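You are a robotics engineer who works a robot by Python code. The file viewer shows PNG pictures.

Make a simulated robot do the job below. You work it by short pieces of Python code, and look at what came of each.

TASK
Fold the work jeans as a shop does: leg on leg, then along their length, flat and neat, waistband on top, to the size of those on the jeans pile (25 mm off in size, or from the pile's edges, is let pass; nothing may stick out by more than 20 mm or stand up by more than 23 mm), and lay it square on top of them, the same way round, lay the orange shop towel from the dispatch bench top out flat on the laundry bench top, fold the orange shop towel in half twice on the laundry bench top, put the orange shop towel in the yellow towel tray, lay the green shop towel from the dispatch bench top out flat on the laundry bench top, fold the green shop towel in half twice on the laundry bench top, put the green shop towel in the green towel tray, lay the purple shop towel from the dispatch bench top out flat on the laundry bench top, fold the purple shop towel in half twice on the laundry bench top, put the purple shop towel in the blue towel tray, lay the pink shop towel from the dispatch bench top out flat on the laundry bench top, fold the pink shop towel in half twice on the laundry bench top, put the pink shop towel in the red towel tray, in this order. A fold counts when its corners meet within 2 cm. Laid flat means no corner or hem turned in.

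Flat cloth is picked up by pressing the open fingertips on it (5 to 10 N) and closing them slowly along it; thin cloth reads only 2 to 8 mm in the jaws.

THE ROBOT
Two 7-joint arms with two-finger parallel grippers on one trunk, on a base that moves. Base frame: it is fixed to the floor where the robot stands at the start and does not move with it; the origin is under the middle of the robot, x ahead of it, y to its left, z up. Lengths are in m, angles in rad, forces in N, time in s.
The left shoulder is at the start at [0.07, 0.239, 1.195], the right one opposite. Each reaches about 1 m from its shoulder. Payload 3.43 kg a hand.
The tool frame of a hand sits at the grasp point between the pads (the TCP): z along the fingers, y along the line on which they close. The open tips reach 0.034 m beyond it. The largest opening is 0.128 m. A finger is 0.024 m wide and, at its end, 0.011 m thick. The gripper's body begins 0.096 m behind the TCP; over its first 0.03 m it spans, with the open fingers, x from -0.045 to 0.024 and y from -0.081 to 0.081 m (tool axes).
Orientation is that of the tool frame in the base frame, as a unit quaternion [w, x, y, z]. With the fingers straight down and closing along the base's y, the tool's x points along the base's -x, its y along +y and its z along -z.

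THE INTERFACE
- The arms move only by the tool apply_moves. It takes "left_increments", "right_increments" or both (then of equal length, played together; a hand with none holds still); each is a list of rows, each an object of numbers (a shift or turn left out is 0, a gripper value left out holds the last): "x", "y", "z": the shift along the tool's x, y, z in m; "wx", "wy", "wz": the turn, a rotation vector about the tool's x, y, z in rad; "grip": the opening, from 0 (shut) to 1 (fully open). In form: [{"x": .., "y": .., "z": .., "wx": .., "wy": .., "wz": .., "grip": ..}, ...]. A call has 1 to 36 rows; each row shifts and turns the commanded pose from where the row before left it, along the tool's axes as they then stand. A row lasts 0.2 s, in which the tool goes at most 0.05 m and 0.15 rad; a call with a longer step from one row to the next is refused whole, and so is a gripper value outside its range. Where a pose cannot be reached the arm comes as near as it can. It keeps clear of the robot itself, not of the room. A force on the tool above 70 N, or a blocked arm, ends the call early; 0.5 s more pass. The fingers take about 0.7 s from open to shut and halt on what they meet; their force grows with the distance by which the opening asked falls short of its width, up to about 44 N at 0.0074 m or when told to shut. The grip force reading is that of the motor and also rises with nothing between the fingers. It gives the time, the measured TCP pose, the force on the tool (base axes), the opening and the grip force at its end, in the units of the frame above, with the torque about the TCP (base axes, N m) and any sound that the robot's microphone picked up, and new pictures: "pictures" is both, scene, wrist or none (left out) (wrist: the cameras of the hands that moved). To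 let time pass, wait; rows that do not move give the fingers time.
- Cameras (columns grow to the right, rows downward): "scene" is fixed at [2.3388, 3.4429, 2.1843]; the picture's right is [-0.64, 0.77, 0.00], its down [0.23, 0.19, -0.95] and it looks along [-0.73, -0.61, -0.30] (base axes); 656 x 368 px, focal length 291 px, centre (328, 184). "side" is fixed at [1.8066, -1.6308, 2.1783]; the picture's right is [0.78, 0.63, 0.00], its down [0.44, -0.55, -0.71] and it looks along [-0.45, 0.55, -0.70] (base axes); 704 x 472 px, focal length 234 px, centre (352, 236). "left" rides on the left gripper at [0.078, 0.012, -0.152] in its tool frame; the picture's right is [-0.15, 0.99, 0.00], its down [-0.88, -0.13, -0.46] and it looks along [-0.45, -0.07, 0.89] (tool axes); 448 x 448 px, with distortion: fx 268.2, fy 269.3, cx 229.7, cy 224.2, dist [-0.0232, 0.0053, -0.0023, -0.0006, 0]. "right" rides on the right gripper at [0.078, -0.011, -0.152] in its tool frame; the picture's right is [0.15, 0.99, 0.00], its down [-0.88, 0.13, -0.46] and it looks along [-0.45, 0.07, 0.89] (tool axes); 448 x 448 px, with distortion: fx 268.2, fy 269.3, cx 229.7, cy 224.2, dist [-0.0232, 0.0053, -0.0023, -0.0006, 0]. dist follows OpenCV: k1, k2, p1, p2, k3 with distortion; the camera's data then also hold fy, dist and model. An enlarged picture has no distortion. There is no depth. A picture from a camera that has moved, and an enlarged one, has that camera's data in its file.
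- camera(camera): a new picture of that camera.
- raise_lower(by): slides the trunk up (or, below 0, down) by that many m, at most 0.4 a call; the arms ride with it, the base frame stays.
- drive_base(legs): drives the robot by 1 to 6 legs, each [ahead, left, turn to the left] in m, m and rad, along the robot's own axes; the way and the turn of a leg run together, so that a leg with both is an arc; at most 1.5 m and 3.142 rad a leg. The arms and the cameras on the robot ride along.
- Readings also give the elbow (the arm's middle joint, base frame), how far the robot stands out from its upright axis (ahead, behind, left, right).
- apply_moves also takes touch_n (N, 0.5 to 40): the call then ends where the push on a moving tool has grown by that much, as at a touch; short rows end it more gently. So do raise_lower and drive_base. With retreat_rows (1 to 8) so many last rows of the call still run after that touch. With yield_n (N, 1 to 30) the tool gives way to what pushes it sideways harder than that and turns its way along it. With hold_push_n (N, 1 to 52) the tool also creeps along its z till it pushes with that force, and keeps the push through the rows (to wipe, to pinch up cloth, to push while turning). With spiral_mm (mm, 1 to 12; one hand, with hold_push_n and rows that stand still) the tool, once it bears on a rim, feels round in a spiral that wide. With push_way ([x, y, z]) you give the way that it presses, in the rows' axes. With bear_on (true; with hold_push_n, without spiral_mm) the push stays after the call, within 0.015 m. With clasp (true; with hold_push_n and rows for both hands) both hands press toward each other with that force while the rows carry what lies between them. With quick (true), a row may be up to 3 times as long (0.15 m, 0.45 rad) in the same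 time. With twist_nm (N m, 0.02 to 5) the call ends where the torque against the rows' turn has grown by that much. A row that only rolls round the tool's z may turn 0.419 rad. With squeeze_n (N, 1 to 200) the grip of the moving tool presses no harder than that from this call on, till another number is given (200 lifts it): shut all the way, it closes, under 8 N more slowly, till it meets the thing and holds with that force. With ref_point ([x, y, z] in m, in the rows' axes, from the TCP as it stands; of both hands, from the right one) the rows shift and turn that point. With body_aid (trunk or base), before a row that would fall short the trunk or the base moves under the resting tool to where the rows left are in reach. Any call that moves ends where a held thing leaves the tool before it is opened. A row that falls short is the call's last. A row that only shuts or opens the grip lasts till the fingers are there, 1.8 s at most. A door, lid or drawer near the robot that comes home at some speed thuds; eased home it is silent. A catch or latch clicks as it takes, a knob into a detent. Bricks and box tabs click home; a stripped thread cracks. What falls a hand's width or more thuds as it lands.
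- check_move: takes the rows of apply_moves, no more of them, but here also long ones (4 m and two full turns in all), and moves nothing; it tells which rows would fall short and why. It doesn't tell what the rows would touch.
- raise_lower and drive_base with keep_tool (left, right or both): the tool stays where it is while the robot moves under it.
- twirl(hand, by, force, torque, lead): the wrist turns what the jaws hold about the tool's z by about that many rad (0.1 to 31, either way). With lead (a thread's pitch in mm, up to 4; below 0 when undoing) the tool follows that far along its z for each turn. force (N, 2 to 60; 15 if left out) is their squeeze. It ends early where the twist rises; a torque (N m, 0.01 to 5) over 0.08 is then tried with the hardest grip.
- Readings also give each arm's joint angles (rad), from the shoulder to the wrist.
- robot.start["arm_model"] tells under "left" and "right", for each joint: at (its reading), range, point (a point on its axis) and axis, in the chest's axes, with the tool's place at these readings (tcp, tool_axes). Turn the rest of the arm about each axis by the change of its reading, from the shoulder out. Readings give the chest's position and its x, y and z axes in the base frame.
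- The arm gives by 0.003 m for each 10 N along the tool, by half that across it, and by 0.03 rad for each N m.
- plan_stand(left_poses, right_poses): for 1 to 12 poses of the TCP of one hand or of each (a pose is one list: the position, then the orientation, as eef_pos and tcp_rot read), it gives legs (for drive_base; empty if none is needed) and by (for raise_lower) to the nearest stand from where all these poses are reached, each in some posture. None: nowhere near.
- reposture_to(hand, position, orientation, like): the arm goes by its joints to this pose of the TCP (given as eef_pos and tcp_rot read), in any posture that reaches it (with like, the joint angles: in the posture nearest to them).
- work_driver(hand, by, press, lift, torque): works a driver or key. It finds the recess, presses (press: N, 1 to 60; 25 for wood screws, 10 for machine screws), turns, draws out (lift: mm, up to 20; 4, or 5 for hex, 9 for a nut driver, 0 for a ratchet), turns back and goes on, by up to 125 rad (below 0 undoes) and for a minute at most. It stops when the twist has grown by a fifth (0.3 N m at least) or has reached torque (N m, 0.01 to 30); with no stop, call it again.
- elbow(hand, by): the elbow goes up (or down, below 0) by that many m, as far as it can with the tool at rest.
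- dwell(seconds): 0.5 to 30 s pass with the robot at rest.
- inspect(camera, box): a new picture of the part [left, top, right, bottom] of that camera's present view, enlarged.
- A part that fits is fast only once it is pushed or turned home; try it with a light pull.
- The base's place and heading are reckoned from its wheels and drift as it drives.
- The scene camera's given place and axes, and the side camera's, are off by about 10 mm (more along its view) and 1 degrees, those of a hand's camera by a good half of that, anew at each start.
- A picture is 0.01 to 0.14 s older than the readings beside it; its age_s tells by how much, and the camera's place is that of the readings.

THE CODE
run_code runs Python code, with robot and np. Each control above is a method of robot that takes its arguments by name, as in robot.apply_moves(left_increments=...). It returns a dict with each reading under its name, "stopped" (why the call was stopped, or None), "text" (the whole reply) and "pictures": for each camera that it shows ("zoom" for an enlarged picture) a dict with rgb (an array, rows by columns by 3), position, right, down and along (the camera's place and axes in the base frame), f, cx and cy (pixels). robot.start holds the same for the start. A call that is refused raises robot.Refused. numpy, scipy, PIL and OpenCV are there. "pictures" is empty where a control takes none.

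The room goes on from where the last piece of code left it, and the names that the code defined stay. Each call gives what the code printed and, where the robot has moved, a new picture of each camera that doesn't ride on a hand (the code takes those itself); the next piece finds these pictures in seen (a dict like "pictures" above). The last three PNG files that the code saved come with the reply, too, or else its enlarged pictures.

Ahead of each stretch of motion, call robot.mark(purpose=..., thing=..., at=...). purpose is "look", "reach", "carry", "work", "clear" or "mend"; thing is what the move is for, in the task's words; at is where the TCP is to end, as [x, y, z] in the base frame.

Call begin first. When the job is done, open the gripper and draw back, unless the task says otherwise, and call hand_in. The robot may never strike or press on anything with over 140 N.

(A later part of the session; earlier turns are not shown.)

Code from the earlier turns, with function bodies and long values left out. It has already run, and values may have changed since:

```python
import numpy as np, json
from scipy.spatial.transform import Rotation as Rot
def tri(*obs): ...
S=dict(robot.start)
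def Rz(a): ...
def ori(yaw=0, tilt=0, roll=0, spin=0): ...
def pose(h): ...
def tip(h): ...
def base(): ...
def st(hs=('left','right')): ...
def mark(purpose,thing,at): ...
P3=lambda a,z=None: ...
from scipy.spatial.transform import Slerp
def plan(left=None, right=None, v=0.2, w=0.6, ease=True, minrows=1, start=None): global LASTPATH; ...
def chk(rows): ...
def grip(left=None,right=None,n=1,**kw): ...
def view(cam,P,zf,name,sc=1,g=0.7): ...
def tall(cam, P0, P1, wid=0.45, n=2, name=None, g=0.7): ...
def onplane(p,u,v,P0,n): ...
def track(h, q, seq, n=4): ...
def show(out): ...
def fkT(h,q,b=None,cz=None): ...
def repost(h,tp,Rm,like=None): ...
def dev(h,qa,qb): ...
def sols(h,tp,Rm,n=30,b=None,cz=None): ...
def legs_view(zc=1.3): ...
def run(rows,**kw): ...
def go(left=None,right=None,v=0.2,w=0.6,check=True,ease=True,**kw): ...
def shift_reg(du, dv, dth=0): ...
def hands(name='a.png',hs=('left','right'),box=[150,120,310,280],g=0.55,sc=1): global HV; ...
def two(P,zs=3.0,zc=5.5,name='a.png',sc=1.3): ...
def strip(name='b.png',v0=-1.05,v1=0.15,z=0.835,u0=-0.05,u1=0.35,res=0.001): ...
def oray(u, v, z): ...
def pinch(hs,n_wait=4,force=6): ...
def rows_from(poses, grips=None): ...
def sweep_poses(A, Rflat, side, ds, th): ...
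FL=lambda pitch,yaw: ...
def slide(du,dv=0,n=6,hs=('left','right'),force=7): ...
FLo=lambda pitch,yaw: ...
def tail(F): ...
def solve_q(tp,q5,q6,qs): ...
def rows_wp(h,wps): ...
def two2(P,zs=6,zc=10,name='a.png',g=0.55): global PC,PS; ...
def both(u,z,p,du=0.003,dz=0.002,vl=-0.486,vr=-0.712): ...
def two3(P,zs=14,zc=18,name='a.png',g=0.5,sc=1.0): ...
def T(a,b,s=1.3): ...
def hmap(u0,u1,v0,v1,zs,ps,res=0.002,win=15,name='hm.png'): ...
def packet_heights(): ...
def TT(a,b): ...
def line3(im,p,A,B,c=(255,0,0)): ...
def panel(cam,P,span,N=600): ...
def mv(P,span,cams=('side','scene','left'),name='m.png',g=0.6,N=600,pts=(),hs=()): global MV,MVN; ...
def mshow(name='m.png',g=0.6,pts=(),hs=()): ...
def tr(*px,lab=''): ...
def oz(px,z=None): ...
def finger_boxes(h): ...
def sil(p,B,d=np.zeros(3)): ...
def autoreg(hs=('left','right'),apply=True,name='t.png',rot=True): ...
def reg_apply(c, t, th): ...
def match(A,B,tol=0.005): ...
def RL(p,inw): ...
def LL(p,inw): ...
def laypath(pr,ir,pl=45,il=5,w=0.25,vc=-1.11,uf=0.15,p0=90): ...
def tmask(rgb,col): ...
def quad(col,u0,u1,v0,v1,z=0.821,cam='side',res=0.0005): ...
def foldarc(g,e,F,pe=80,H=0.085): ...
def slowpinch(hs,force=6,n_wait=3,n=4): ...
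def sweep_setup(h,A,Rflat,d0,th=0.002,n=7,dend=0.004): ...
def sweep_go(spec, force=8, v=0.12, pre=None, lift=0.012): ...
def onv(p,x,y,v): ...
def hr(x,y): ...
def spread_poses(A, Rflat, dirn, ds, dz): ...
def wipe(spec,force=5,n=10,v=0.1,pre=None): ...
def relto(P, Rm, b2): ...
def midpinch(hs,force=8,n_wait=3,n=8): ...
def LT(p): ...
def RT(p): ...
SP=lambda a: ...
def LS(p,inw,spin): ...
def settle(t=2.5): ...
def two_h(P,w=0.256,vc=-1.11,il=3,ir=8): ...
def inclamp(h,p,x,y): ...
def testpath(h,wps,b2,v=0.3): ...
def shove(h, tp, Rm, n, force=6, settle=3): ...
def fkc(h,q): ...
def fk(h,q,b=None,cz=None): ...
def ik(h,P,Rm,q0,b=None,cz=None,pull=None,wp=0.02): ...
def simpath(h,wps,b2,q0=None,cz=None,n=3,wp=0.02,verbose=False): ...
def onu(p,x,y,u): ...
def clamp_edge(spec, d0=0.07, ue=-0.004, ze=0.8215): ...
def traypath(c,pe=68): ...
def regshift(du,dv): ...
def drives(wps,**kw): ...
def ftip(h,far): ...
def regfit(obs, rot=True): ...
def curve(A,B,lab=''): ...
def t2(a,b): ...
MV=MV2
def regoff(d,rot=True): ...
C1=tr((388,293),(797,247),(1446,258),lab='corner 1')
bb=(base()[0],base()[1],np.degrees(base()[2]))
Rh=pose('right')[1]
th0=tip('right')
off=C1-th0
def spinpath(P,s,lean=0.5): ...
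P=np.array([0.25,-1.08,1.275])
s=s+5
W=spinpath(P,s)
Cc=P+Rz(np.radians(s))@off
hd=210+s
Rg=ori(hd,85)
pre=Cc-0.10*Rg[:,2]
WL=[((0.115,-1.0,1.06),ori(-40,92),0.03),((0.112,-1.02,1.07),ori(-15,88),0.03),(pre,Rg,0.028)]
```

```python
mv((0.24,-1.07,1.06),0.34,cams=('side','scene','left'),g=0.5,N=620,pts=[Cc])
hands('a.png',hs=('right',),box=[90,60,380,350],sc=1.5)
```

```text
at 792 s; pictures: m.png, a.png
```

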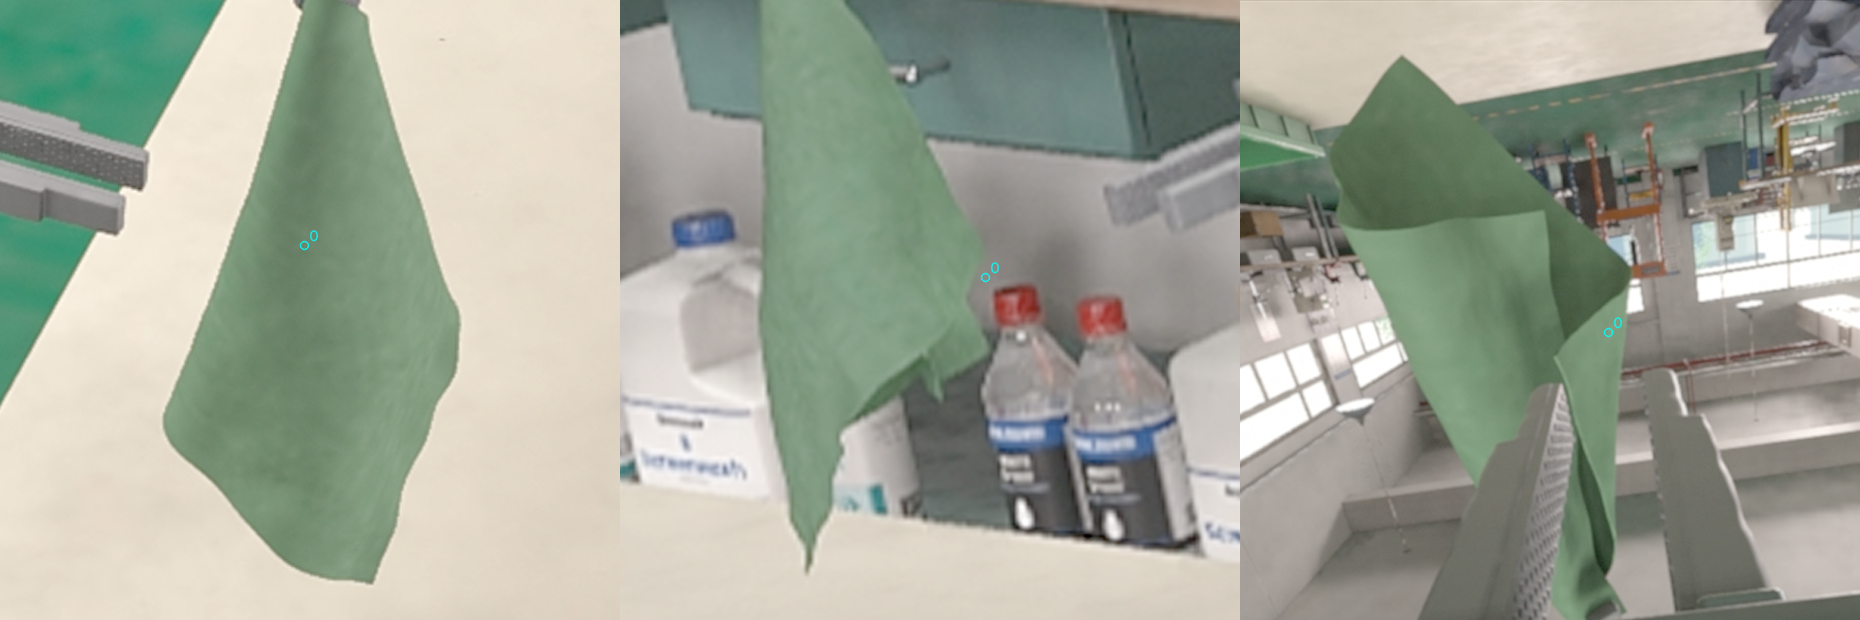

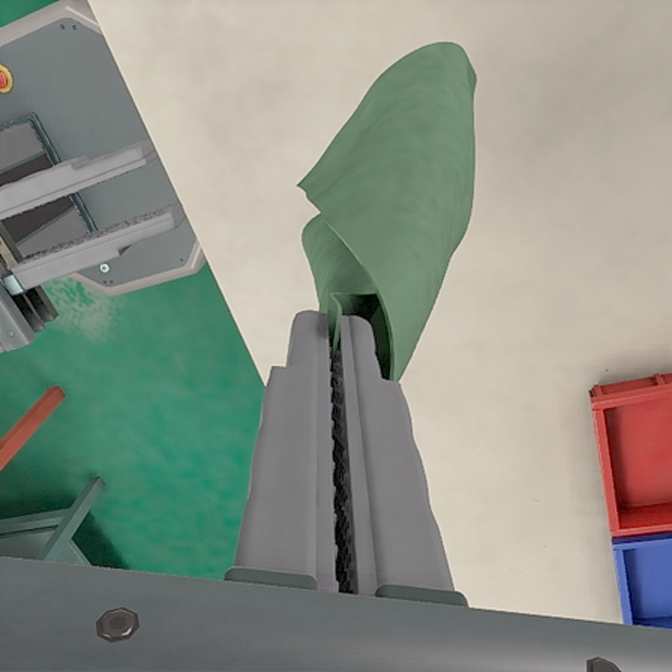

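```python
mv((0.22,-1.06,1.08),0.2,cams=('left','right','scene'),g=0.5,N=620)
```

```text
at 792 s; pictures: m.png
```

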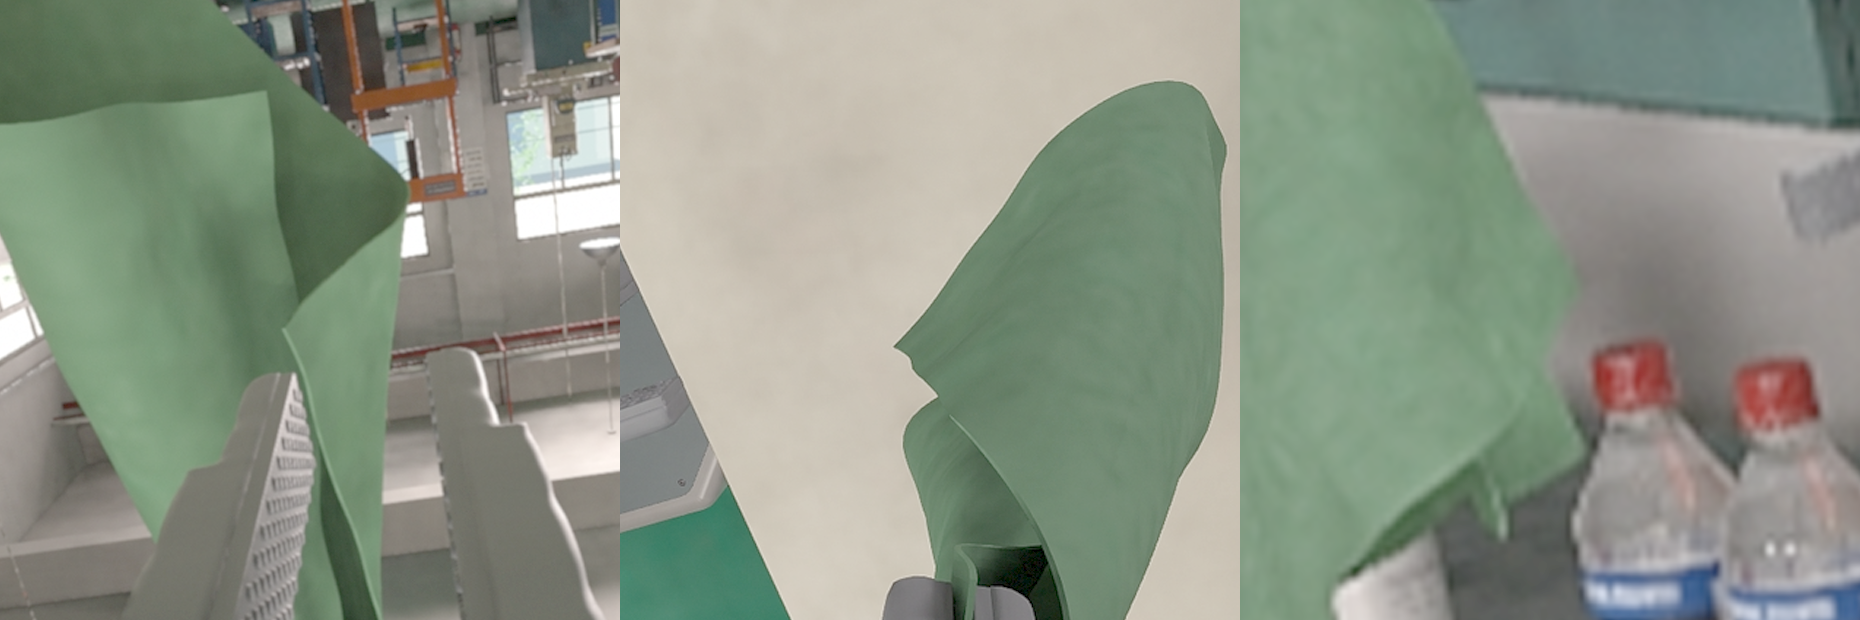

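```python
C1=tr((283,329),(893,347),lab='corner')
h1=curve([(296,365),(312,415),(340,490),(366,570)],[(893,347),(910,357),(914,372),(945,408),(1000,475),(1045,545),(1068,610)],'upper hem')
h2=curve([(305,298),(345,268),(380,236),(405,205)],[(893,347),(915,325),(950,275),(1000,205),(1050,140),(1110,98),(1170,80)],'lower hem')
print(tri((MV[0],266,92),(MV[2],1505-1240,538)))
```

```text
corner [ 0.205 -1.067  1.082] [0.0001, 0.0001]
upper hem (296, 365) [900. 351.] [ 0.21  -1.066  1.095] 0.0001
upper hem (312, 415) [910. 359.] [ 0.218 -1.065  1.114] 0.0
upper hem (340, 490) [913. 369.] [ 0.226 -1.062  1.146] 0.0001
upper hem (366, 570) [932. 393.] [ 0.239 -1.059  1.185] 0.0
lower hem (305, 298) [925. 311.] [ 0.217 -1.061  1.076] 0.0001
lower hem (345, 268) [968. 250.] [ 0.236 -1.048  1.071] 0.0
lower hem (380, 236) [1015.  186.] [ 0.255 -1.035  1.064] 0.0001
lower hem (405, 205) [1068.  128.] [ 0.275 -1.025  1.056] 0.0
(array([ 0.24853149, -1.06463188,  1.01188347]), [0.0012, 0.0012])
at 792 s; pictures: none, as the robot has not moved
```

```python
G=C1+0.025*np.array([0.82,0.5,-0.29])+0.017*np.array([0.38,0.06,0.92])+[0,-0.002,0]
for hd,tl in ((22,76),(18,78),(12,80)):
    Rg=ori(hd,tl); zg=Rg[:,2]; W=[(G-0.07*zg,Rg,0.024),(G-0.04*zg,Rg,0.024)]
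    c=chk(plan(left=W+[(G,Rg,0.024)],v=0.1))['text']; print(hd,c[:150])
    if c.startswith('every'): break
mark('reach','green shop towel',G)
go(left=W,v=0.1,w=0.5); st(['left'])
mv(G,0.14,cams=('left','right','side'),g=0.5,hs=('left',),pts=[C1,G])
```

```text
22 every row is in reach
left tip [ 0.198 -1.07   1.102] z [ 0.9   0.36 -0.25] y [-0.38  0.93 -0.  ] F [ 0.1 -1.3  0.3] open 0.0235 gf 0.0 q [0.46, -0.14, -0.94, 2.0, -1.02, -1.77, 0.82] elb [-0.15 -0.93  0.96]
base [-0.425 -1.078 -0.01 ] chest z 1.325 t 795.0
at 795 s; pictures: scene, side, m.png
```

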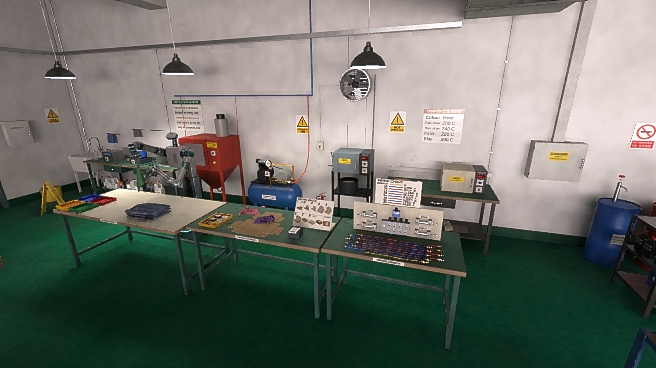

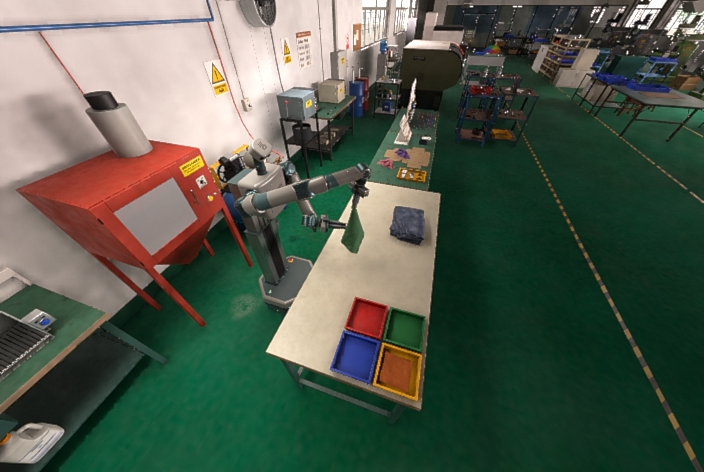

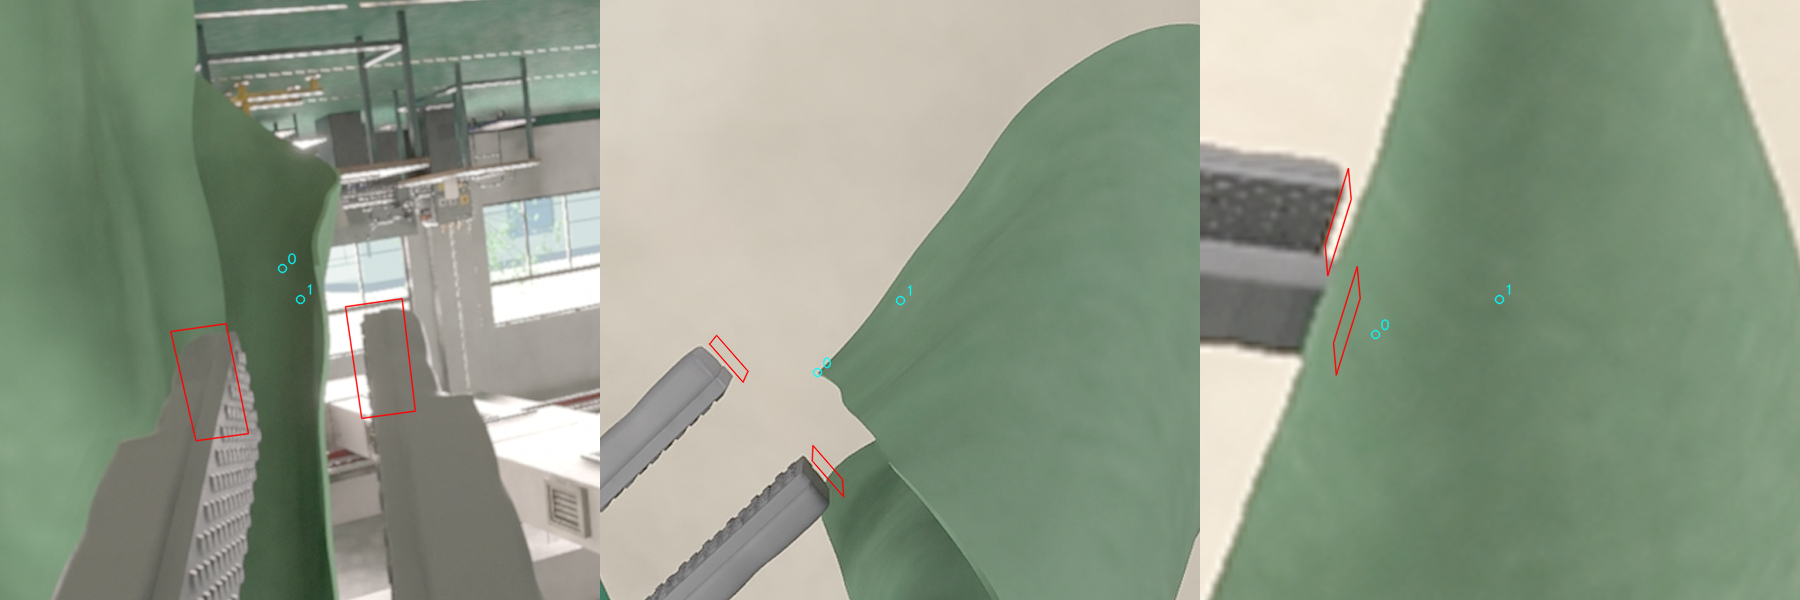

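```python
G2=G+0.004*zg+0.004*Rg[:,1]*np.sign(Rg[1,1])
go(left=[(G2,Rg,0.024)],v=0.07)
grip(left=0.0); run({'left':[dict()]}); st(['left'])
mv(G,0.14,cams=('left','right','scene'),g=0.5)
```

```text
left tip [ 0.234 -1.049  1.088] z [ 0.9   0.37 -0.25] y [-0.38  0.93 -0.  ] F [-0.   0.7 -0.6] open 0.0019 gf 43.7 q [0.47, -0.09, -0.88, 1.95, -0.95, -1.69, 0.86] elb [-0.14 -0.91  0.96]
base [-0.425 -1.078 -0.01 ] chest z 1.325 t 798.1
at 798 s; pictures: scene, side, m.png
```

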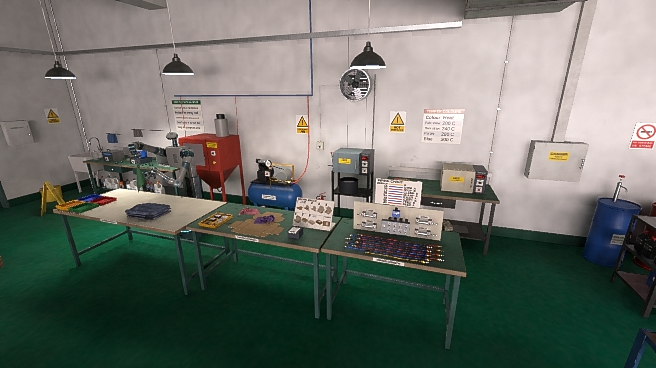

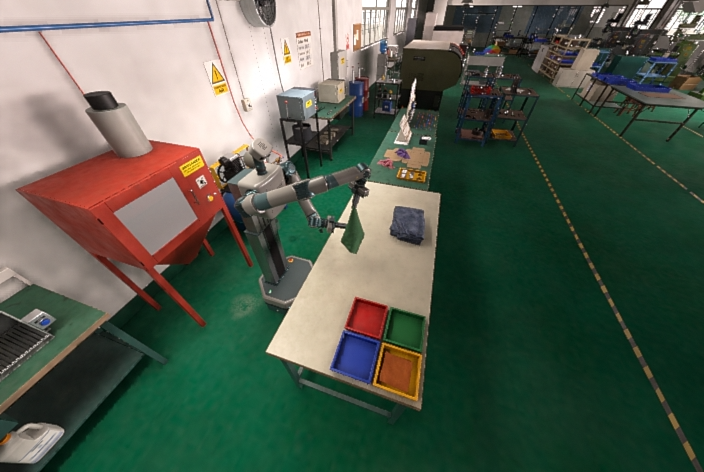

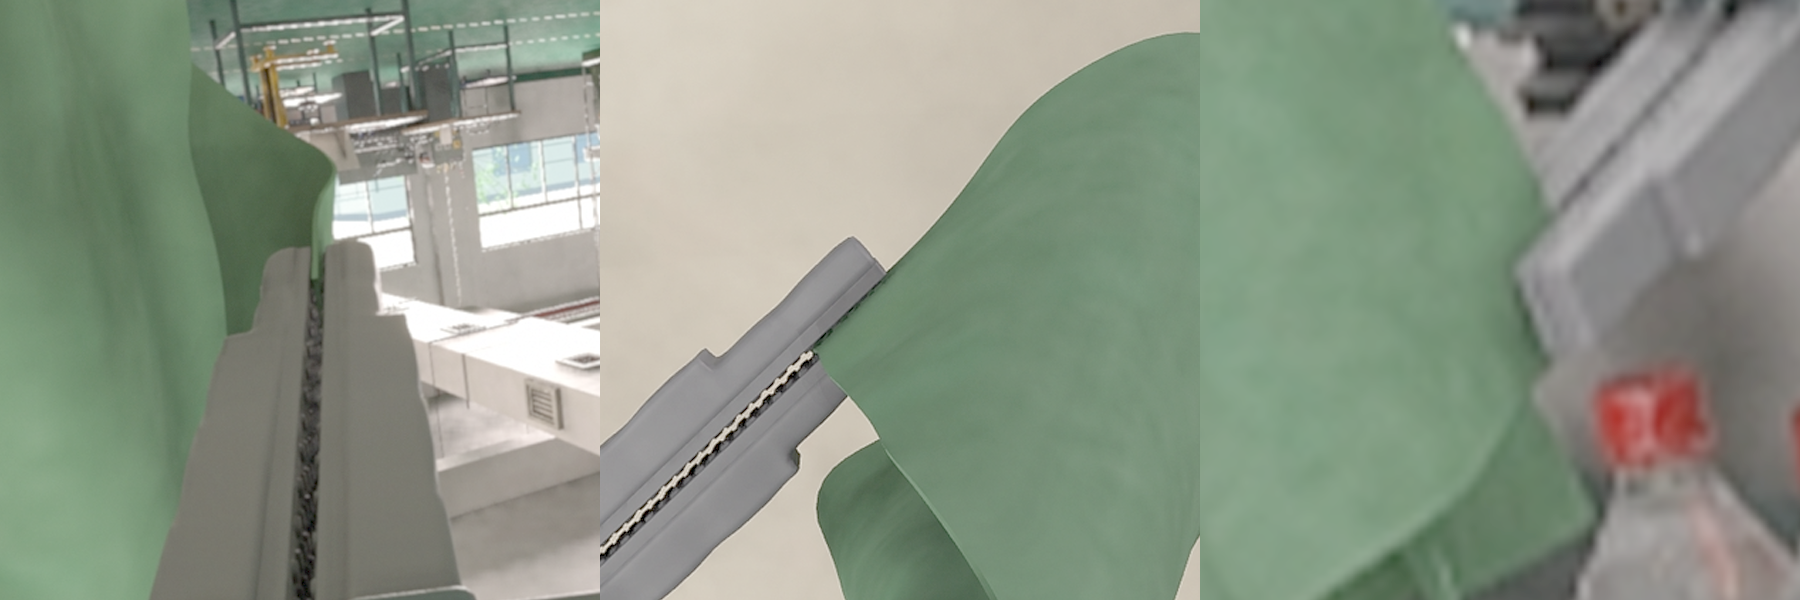

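```python
assert 0.001<S['left_opening']<0.004
vc=-1.09
Wsp=spinpath(P,s)
sl=Slerp([0,1],Rot.from_matrix(np.array([pose('left')[1],LL(80,10)])))
WR=[((0.245,-1.11,1.26),Wsp[1][1],None),((0.235,-1.16,1.22),Wsp[0][1],None),((0.22,vc-0.117,1.17),RL(80,8),None)]
WL=[((0.225,-1.02,1.10),sl(0.33).as_matrix(),None),((0.22,-0.995,1.13),sl(0.66).as_matrix(),None),((0.22,vc+0.117,1.17),LL(80,10),None)]
print(chk(plan(right=WR+[((0.05,vc-0.125,0.84),RL(45,5),None)],left=WL+[((0.05,vc+0.125,0.84),LL(45,5),None)],v=0.2,w=0.7))['text'][:300])
mark('work','green shop towel',(0.22,vc,1.17))
go(right=WR,left=WL,v=0.15,w=0.7); st()
```

```text
every row is in reach
left tip [ 0.218 -0.974  1.172] z [ 0.17 -0.17 -0.97] y [ 0.99 -0.    0.17] F [-0.2  0.2 -1.3] open 0.0019 gf 44.5 q [1.48, 0.55, -1.12, 1.78, 1.46, -1.75, -0.39] elb [ 0.03 -0.65  1.3 ]
right tip [ 0.218 -1.209  1.169] z [ 0.17  0.14 -0.98] y [-0.99  0.01 -0.17] F [0.2 0.9 0.1] open 0.0023 gf 43.9 q [1.86, 0.6, -1.69, 1.76, 1.71, -1.38, -0.43] elb [-0.   -1.54  1.43]
base [-0.425 -1.078 -0.01 ] chest z 1.3245 t 804.3
at 804 s; pictures: scene, side
```

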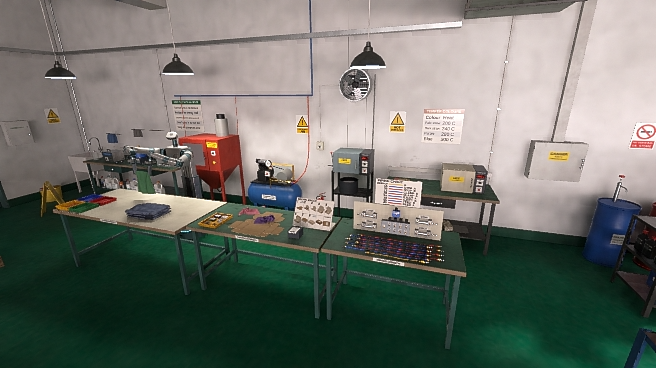

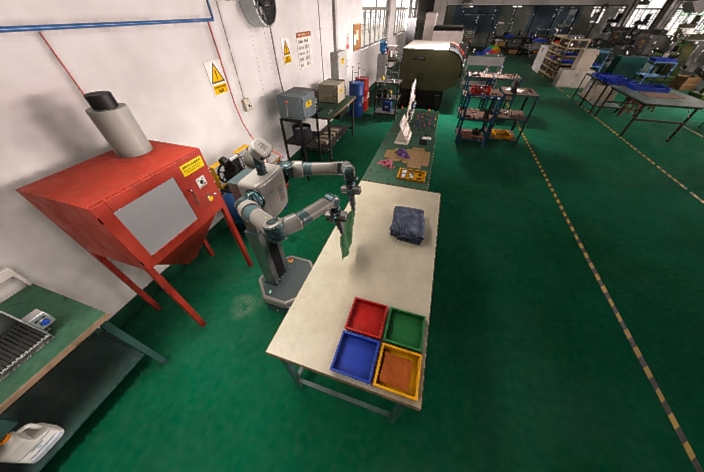

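```python
mv((0.22,vc,1.04),0.45,cams=('side','scene'),g=0.55,N=750)
hands('a.png',box=[100,60,360,320],sc=1.5)
```

```text
at 807 s; pictures: m.png, a.png
```

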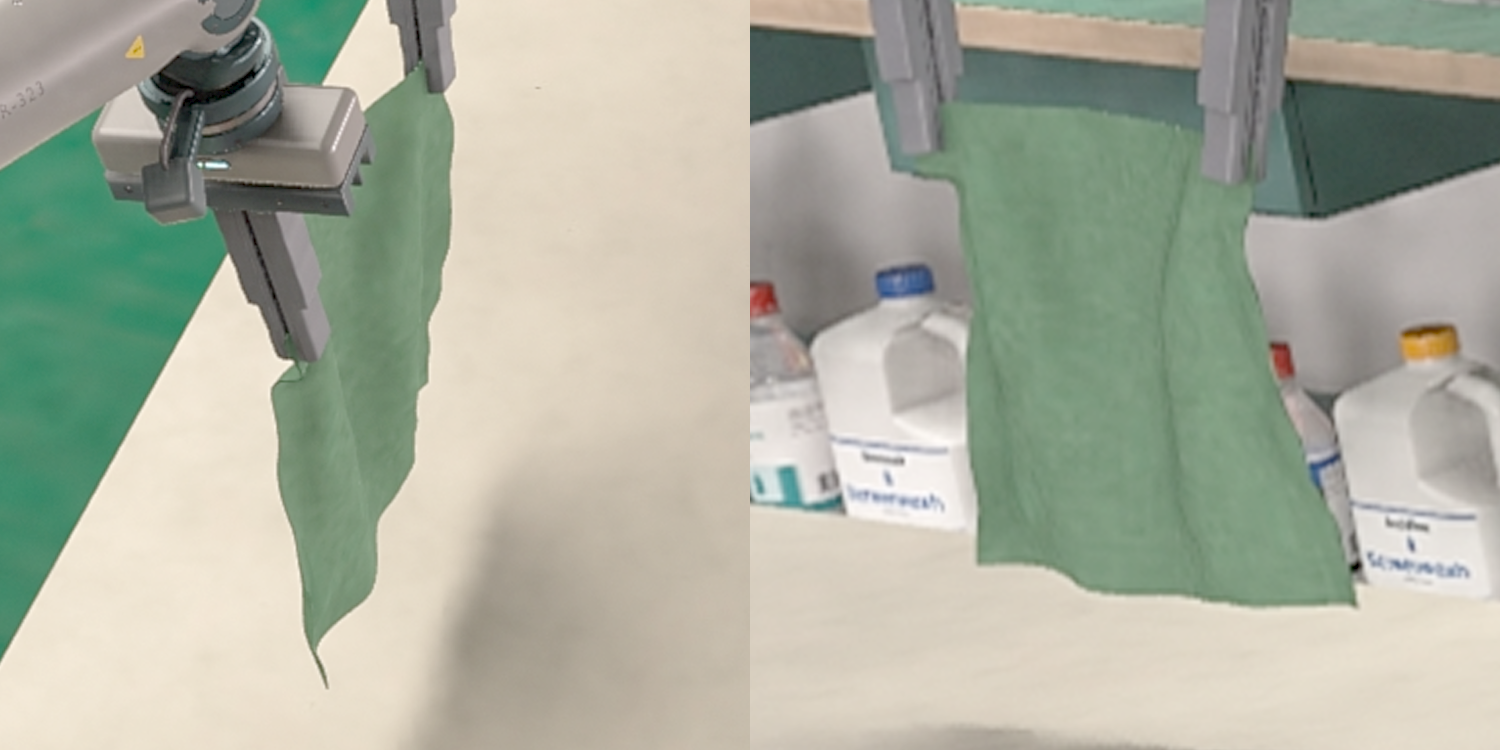

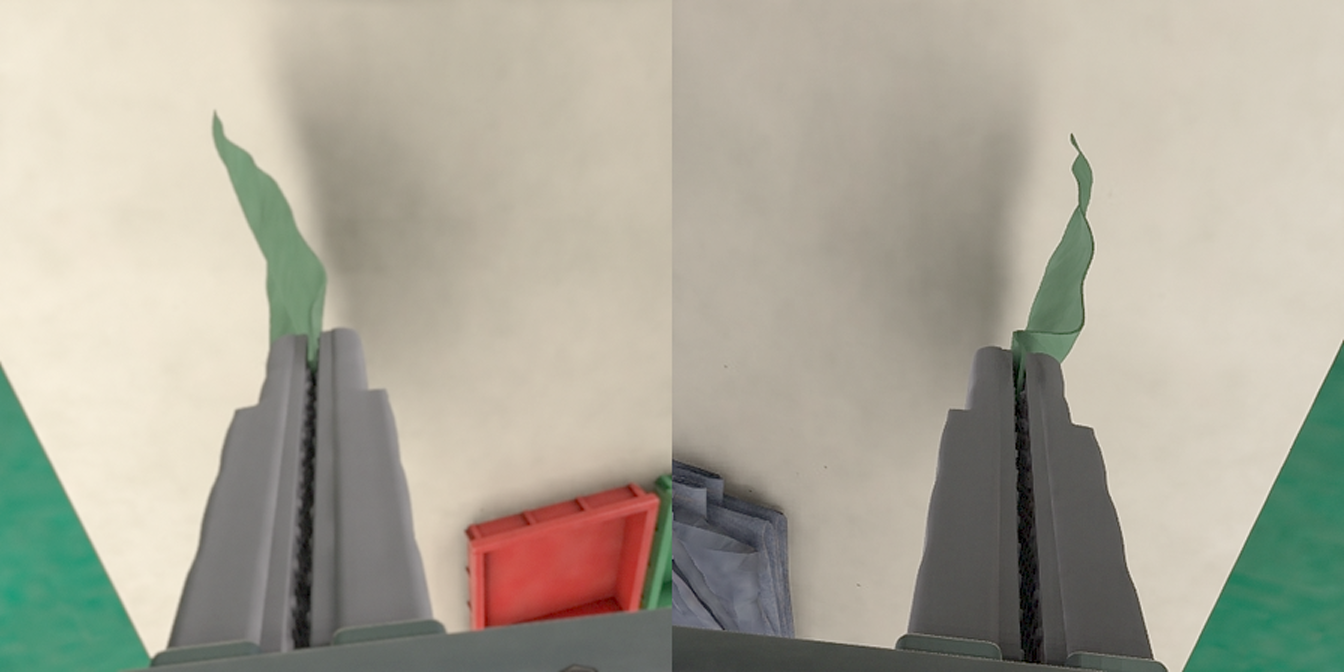

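```python
BR=tr((327,688),(978,562),lab='bottom right'); BL=tr((427,383),(1356,604),lab='bottom left'); print(np.linalg.norm(BR-BL))
Sc=MV[1]
for x,y in ((945,104),(1000,105),(1060,109),(1130,119),(1198,133)): print('top hem',np.round(onu(Sc,x-750,y,0.212),3))
for x,y in ((917,170),(955,183),(966,250),(970,400),(1252,200),(1245,240),(1290,430)): print('side',np.round(onu(Sc,x-750,y,0.212),3))
mv(tip('right')+[0,0,-0.005],0.10,cams=('side','scene','right'),g=0.5)
```

```text
bottom right [ 0.234 -1.228  0.911] [0.0001, 0.0001]
bottom left [ 0.21  -0.955  0.904] [0.0002, 0.0002]
0.27429862110671793
top hem [ 0.212 -1.2    1.197]
top hem [ 0.212 -1.155  1.2  ]
top hem [ 0.212 -1.107  1.202]
top hem [ 0.212 -1.052  1.2  ]
top hem [ 0.212 -1.     1.195]
side [ 0.212 -1.235  1.153]
side [ 0.212 -1.206  1.148]
side [ 0.212 -1.209  1.105]
side [ 0.212 -1.234  1.008]
side [ 0.212 -0.968  1.157]
side [ 0.212 -0.98   1.131]
side [ 0.212 -0.976  1.013]
at 807 s; pictures: m.png
```

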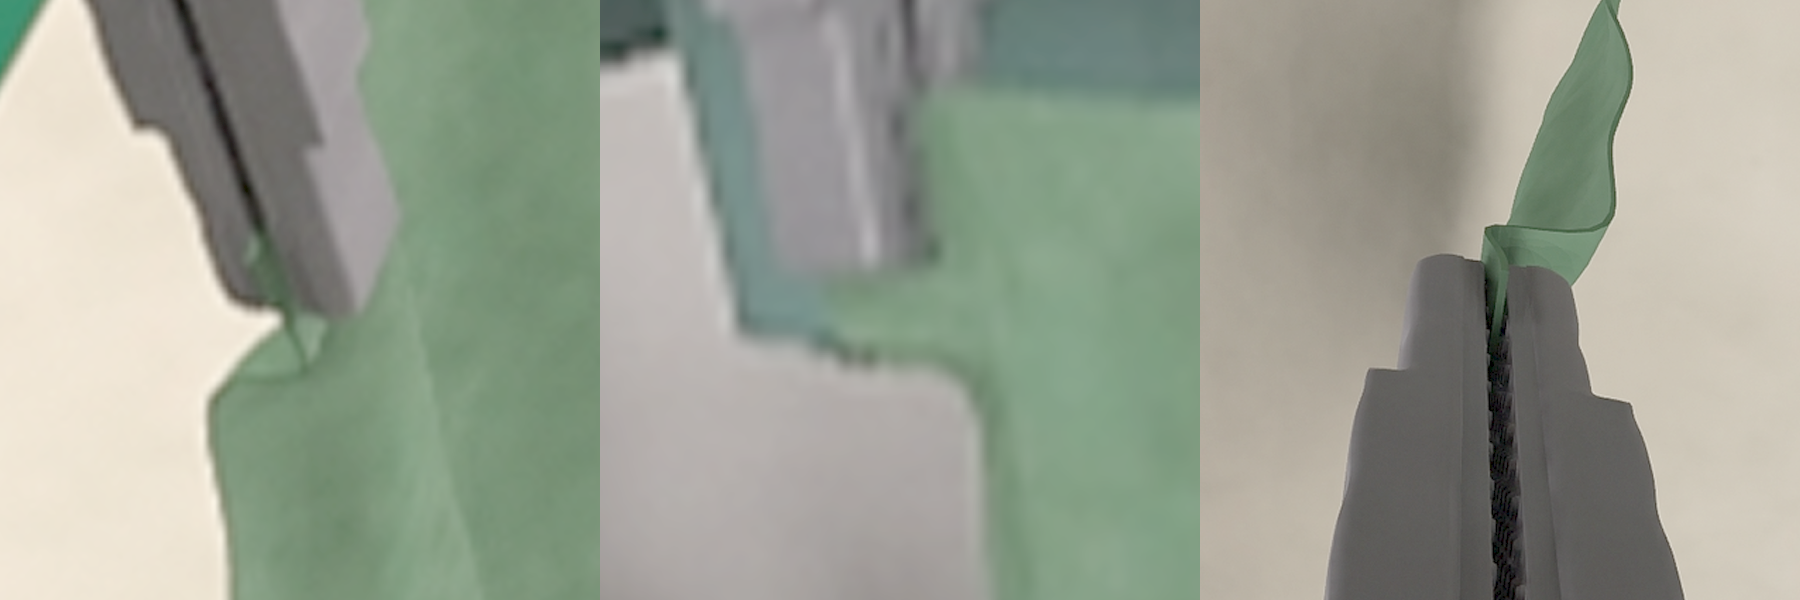

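```python
def lay2(pr,ir,pl,il,w,vc,uf=0.052,p0=82,ir0=None,il0=None,dzr=0.0,dzl=0.0):
    du=uf-0.15; ir0=ir if ir0 is None else ir0; il0=il if il0 is None else il0
    P=[(0.42,1.15,0.0),(0.465,1.115,0.1),(0.445,1.07,0.22),(0.385,0.995,0.5),(0.28,0.90,0.85),(0.19,0.852,1),(0.15,0.837,1)]
    return [((u+du,vc+w/2,z+dzl),LL(p0+(pl-p0)*s,il),None) for u,z,s in P],[((u+du,vc-w/2,z+dzr),RL(p0+(pr-p0)*s,ir),None) for u,z,s in P]
for pp in (48,55,62):
    WL,WR=lay2(pp,-20,pp,3,0.252,vc,dzr=0.002); c=chk(plan(left=WL,right=WR,v=0.12))['text']; print(pp,c[:200],simpath('right',[w[:2] for w in WR],bb)[0],simpath('left',[w[:2] for w in WL],bb)[0])
    if c.startswith('every'): break
mark('carry','green shop towel',(0.05,vc,0.837))
go(left=WL[:1],right=WR[:1],v=0.1,w=0.4); st()
mv((0.32,vc,1.02),0.45,cams=('side','scene'),g=0.55,N=750)
```

```text
48 every row is in reach [0.37, 0.38, 0.43, 0.48, 0.33, 0.15, 0.1] [0.53, 0.55, 0.61, 0.68, 0.41, 0.26, 0.21]
left tip [ 0.322 -0.963  1.15 ] z [ 0.15 -0.05 -0.99] y [0.99 0.   0.15] F [-0.   0.2  0.9] open 0.0019 gf 43.8 q [1.52, 0.38, -1.22, 1.33, 1.35, -1.76, -0.67] elb [ 0.06 -0.71  1.32]
right tip [ 0.32  -1.214  1.155] z [ 0.13 -0.34 -0.93] y [-0.99 -0.   -0.14] F [0.3 0.3 0. ] open 0.0023 gf 44.5 q [1.86, 0.19, -1.87, 1.19, 1.6, -1.65, -0.61] elb [ 0.05 -1.37  1.43]
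base [-0.425 -1.078 -0.01 ] chest z 1.3265 t 809.0
at 809 s; pictures: scene, side, m.png
```

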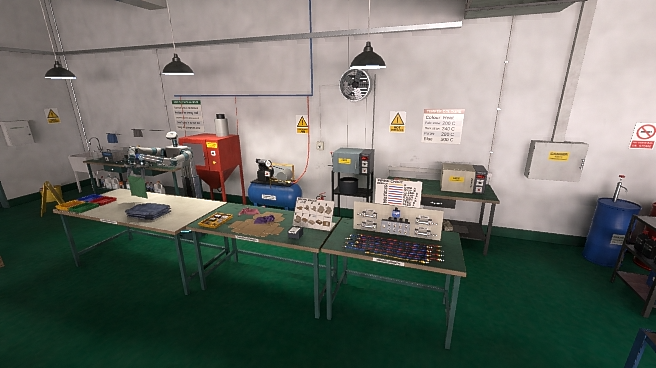

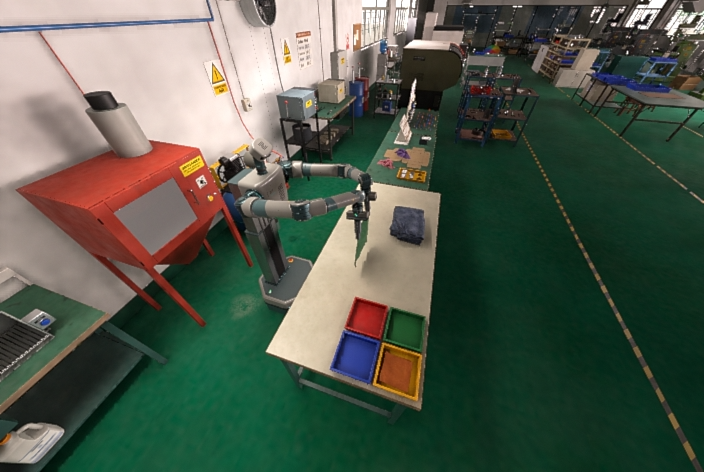

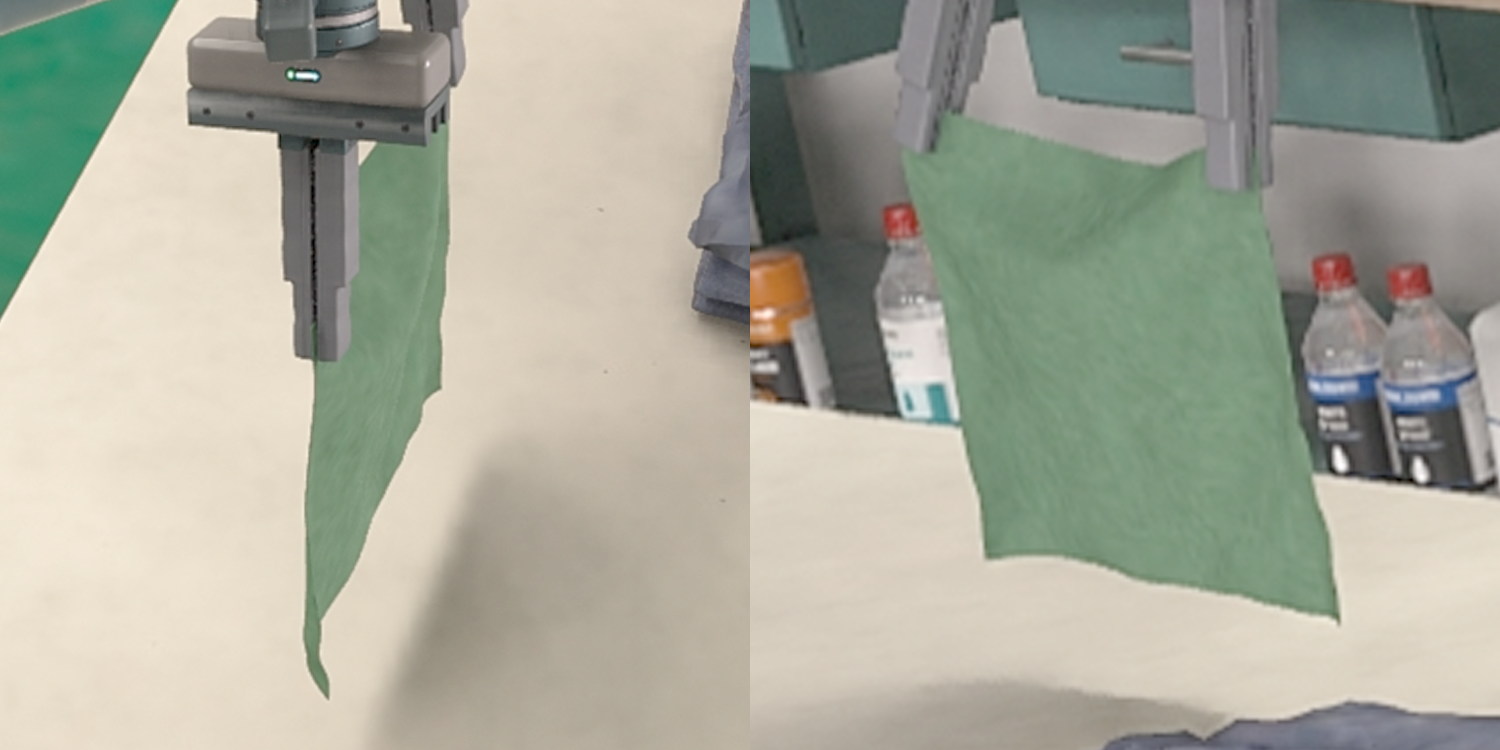

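```python
WL,WR=lay2(52,-18,52,3,0.26,vc,dzr=0.002)
go(left=WL[1:],right=WR[1:],v=0.12,w=0.5); st()
mv((0.17,vc,0.83),0.45,cams=('side','scene'),g=0.55,N=750)
print({k:np.round(v,3) for k,v in quad('green',0.02,0.42,-1.3,-0.88).items()})
```

```text
left tip [ 0.053 -0.964  0.837] z [ 0.61 -0.06 -0.79] y [ 0.79 -0.    0.61] F [ 0.4 -0.1  0.1] open 0.0019 gf 44.2 q [0.78, 0.65, -1.64, 2.31, 0.07, -1.61, 0.07] elb [-0.1  -0.61  1.06]
right tip [ 0.052 -1.221  0.839] z [ 0.58 -0.31 -0.75] y [-0.79 -0.   -0.61] F [-0.1  0.2 -0.2] open 0.0023 gf 44.0 q [1.33, 0.22, -2.28, 2.19, 0.57, -1.8, 0.76] elb [ 0.05 -1.39  1.2 ]
base [-0.425 -1.078 -0.01 ] chest z 1.3241 t 816.6
{'FL': array([ 0.316, -0.945]), 'FR': array([ 0.315, -1.236]), 'NR': array([ 0.022, -1.203]), 'NL': array([ 0.024, -0.942])}
at 817 s; pictures: scene, side, m.png
```

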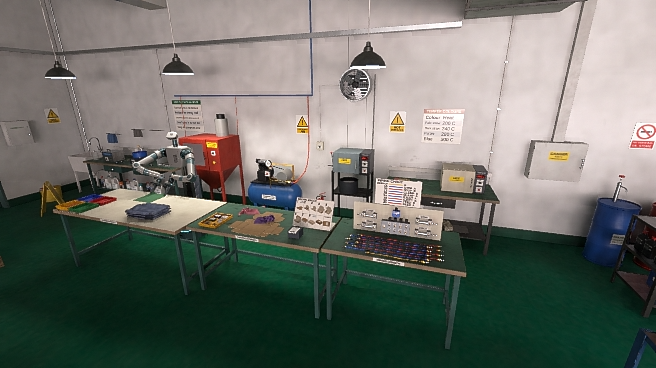

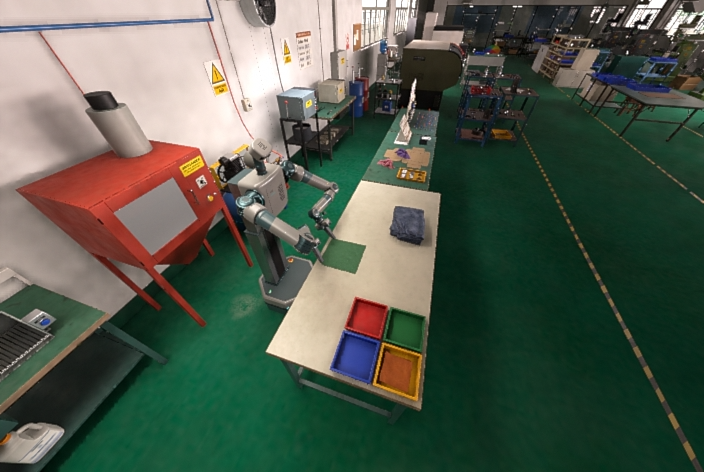

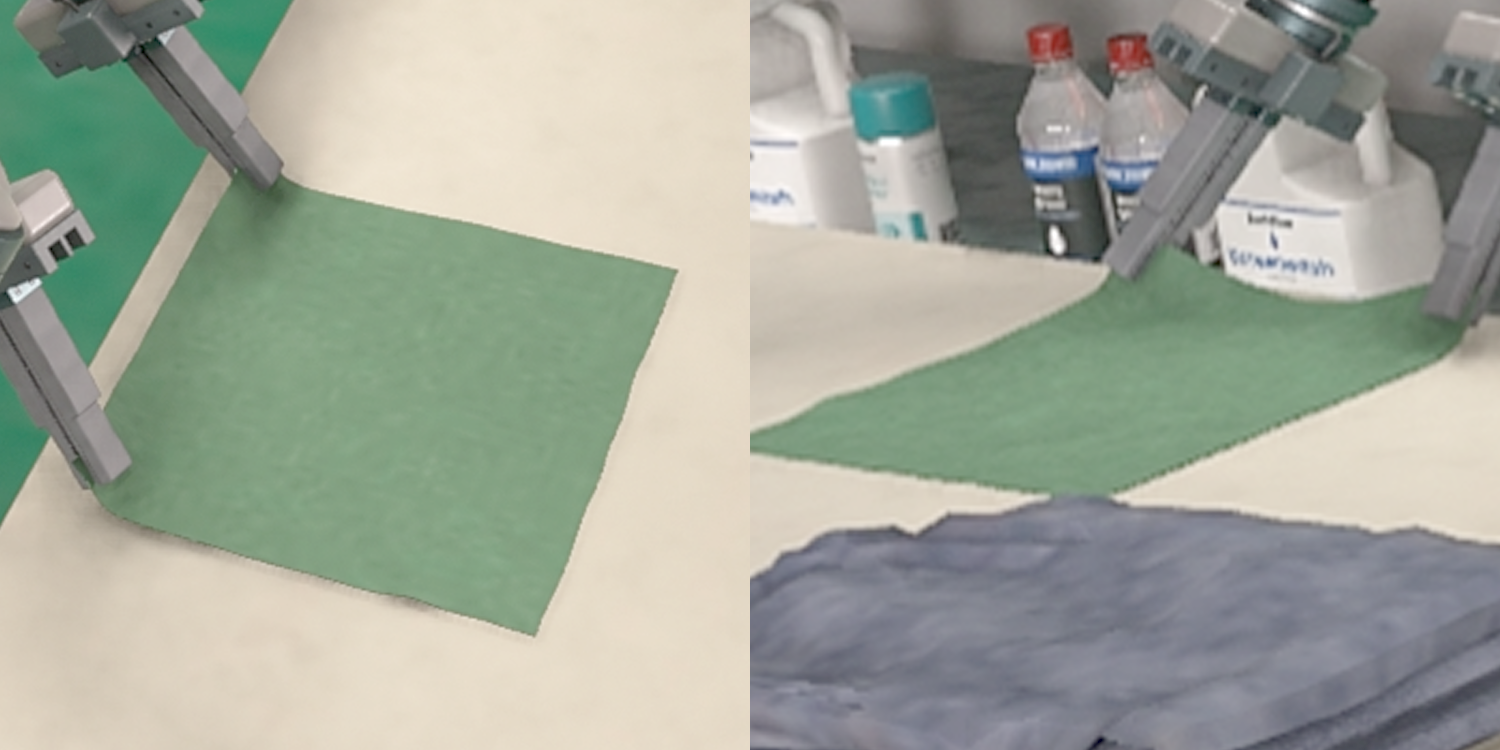

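```python
def release2(out=0.035,fw=0.03,up=0.075,pend=78,op=0.018):
    W={}
    for h,sg,F in (('left',1,LL),('right',-1,RL)):
        t=tip(h); Rm=pose(h)[1]; pt=np.degrees(np.arctan2(-Rm[2,2],Rm[0,2])); iw=np.degrees(np.arcsin(-sg*Rm[1,2]))
        W[h]=[(t+[0,0,0.005],Rm,op),(t+[-0.004,sg*out*0.6,0.012],Rm,op),(t+[-0.002,sg*out,0.035],F(pt+6,iw*0.7),op),(t+[fw,sg*out*0.5,up],F(pend,0),0.03)]
    return go(**W,v=0.08,w=0.6)
mark('clear','green shop towel',(0.08,vc,0.91))
release2(); st()
mv((0.17,vc,0.83),0.45,cams=('side','scene'),g=0.55,N=750)
print({k:np.round(v,3) for k,v in quad('green',0.005,0.42,-1.3,-0.88).items()})
hands('a.png',box=[60,40,400,380],sc=1.5)
```

```text
left tip [ 0.081 -0.946  0.913] z [ 0.21  0.   -0.98] y [ 0.98 -0.    0.21] F [-0.3  0.3  0.2] open 0.0331 gf 0.0 q [1.05, 0.64, -1.39, 2.2, 0.94, -1.68, -0.09] elb [-0.03 -0.61  1.15]
right tip [ 0.081 -1.239  0.916] z [ 0.21 -0.   -0.98] y [-0.98  0.   -0.21] F [0.3 0.3 0.5] open 0.03 gf 0.0 q [1.62, 0.6, -2.11, 2.2, 1.06, -1.17, 0.16] elb [ 0.   -1.54  1.33]
base [-0.425 -1.078 -0.01 ] chest z 1.3265 t 819.2
{'FL': array([ 0.316, -0.945]), 'FR': array([ 0.315, -1.237]), 'NR': array([ 0.025, -1.236]), 'NL': array([ 0.025, -0.946])}
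at 819 s; pictures: scene, side, m.png, a.png
```

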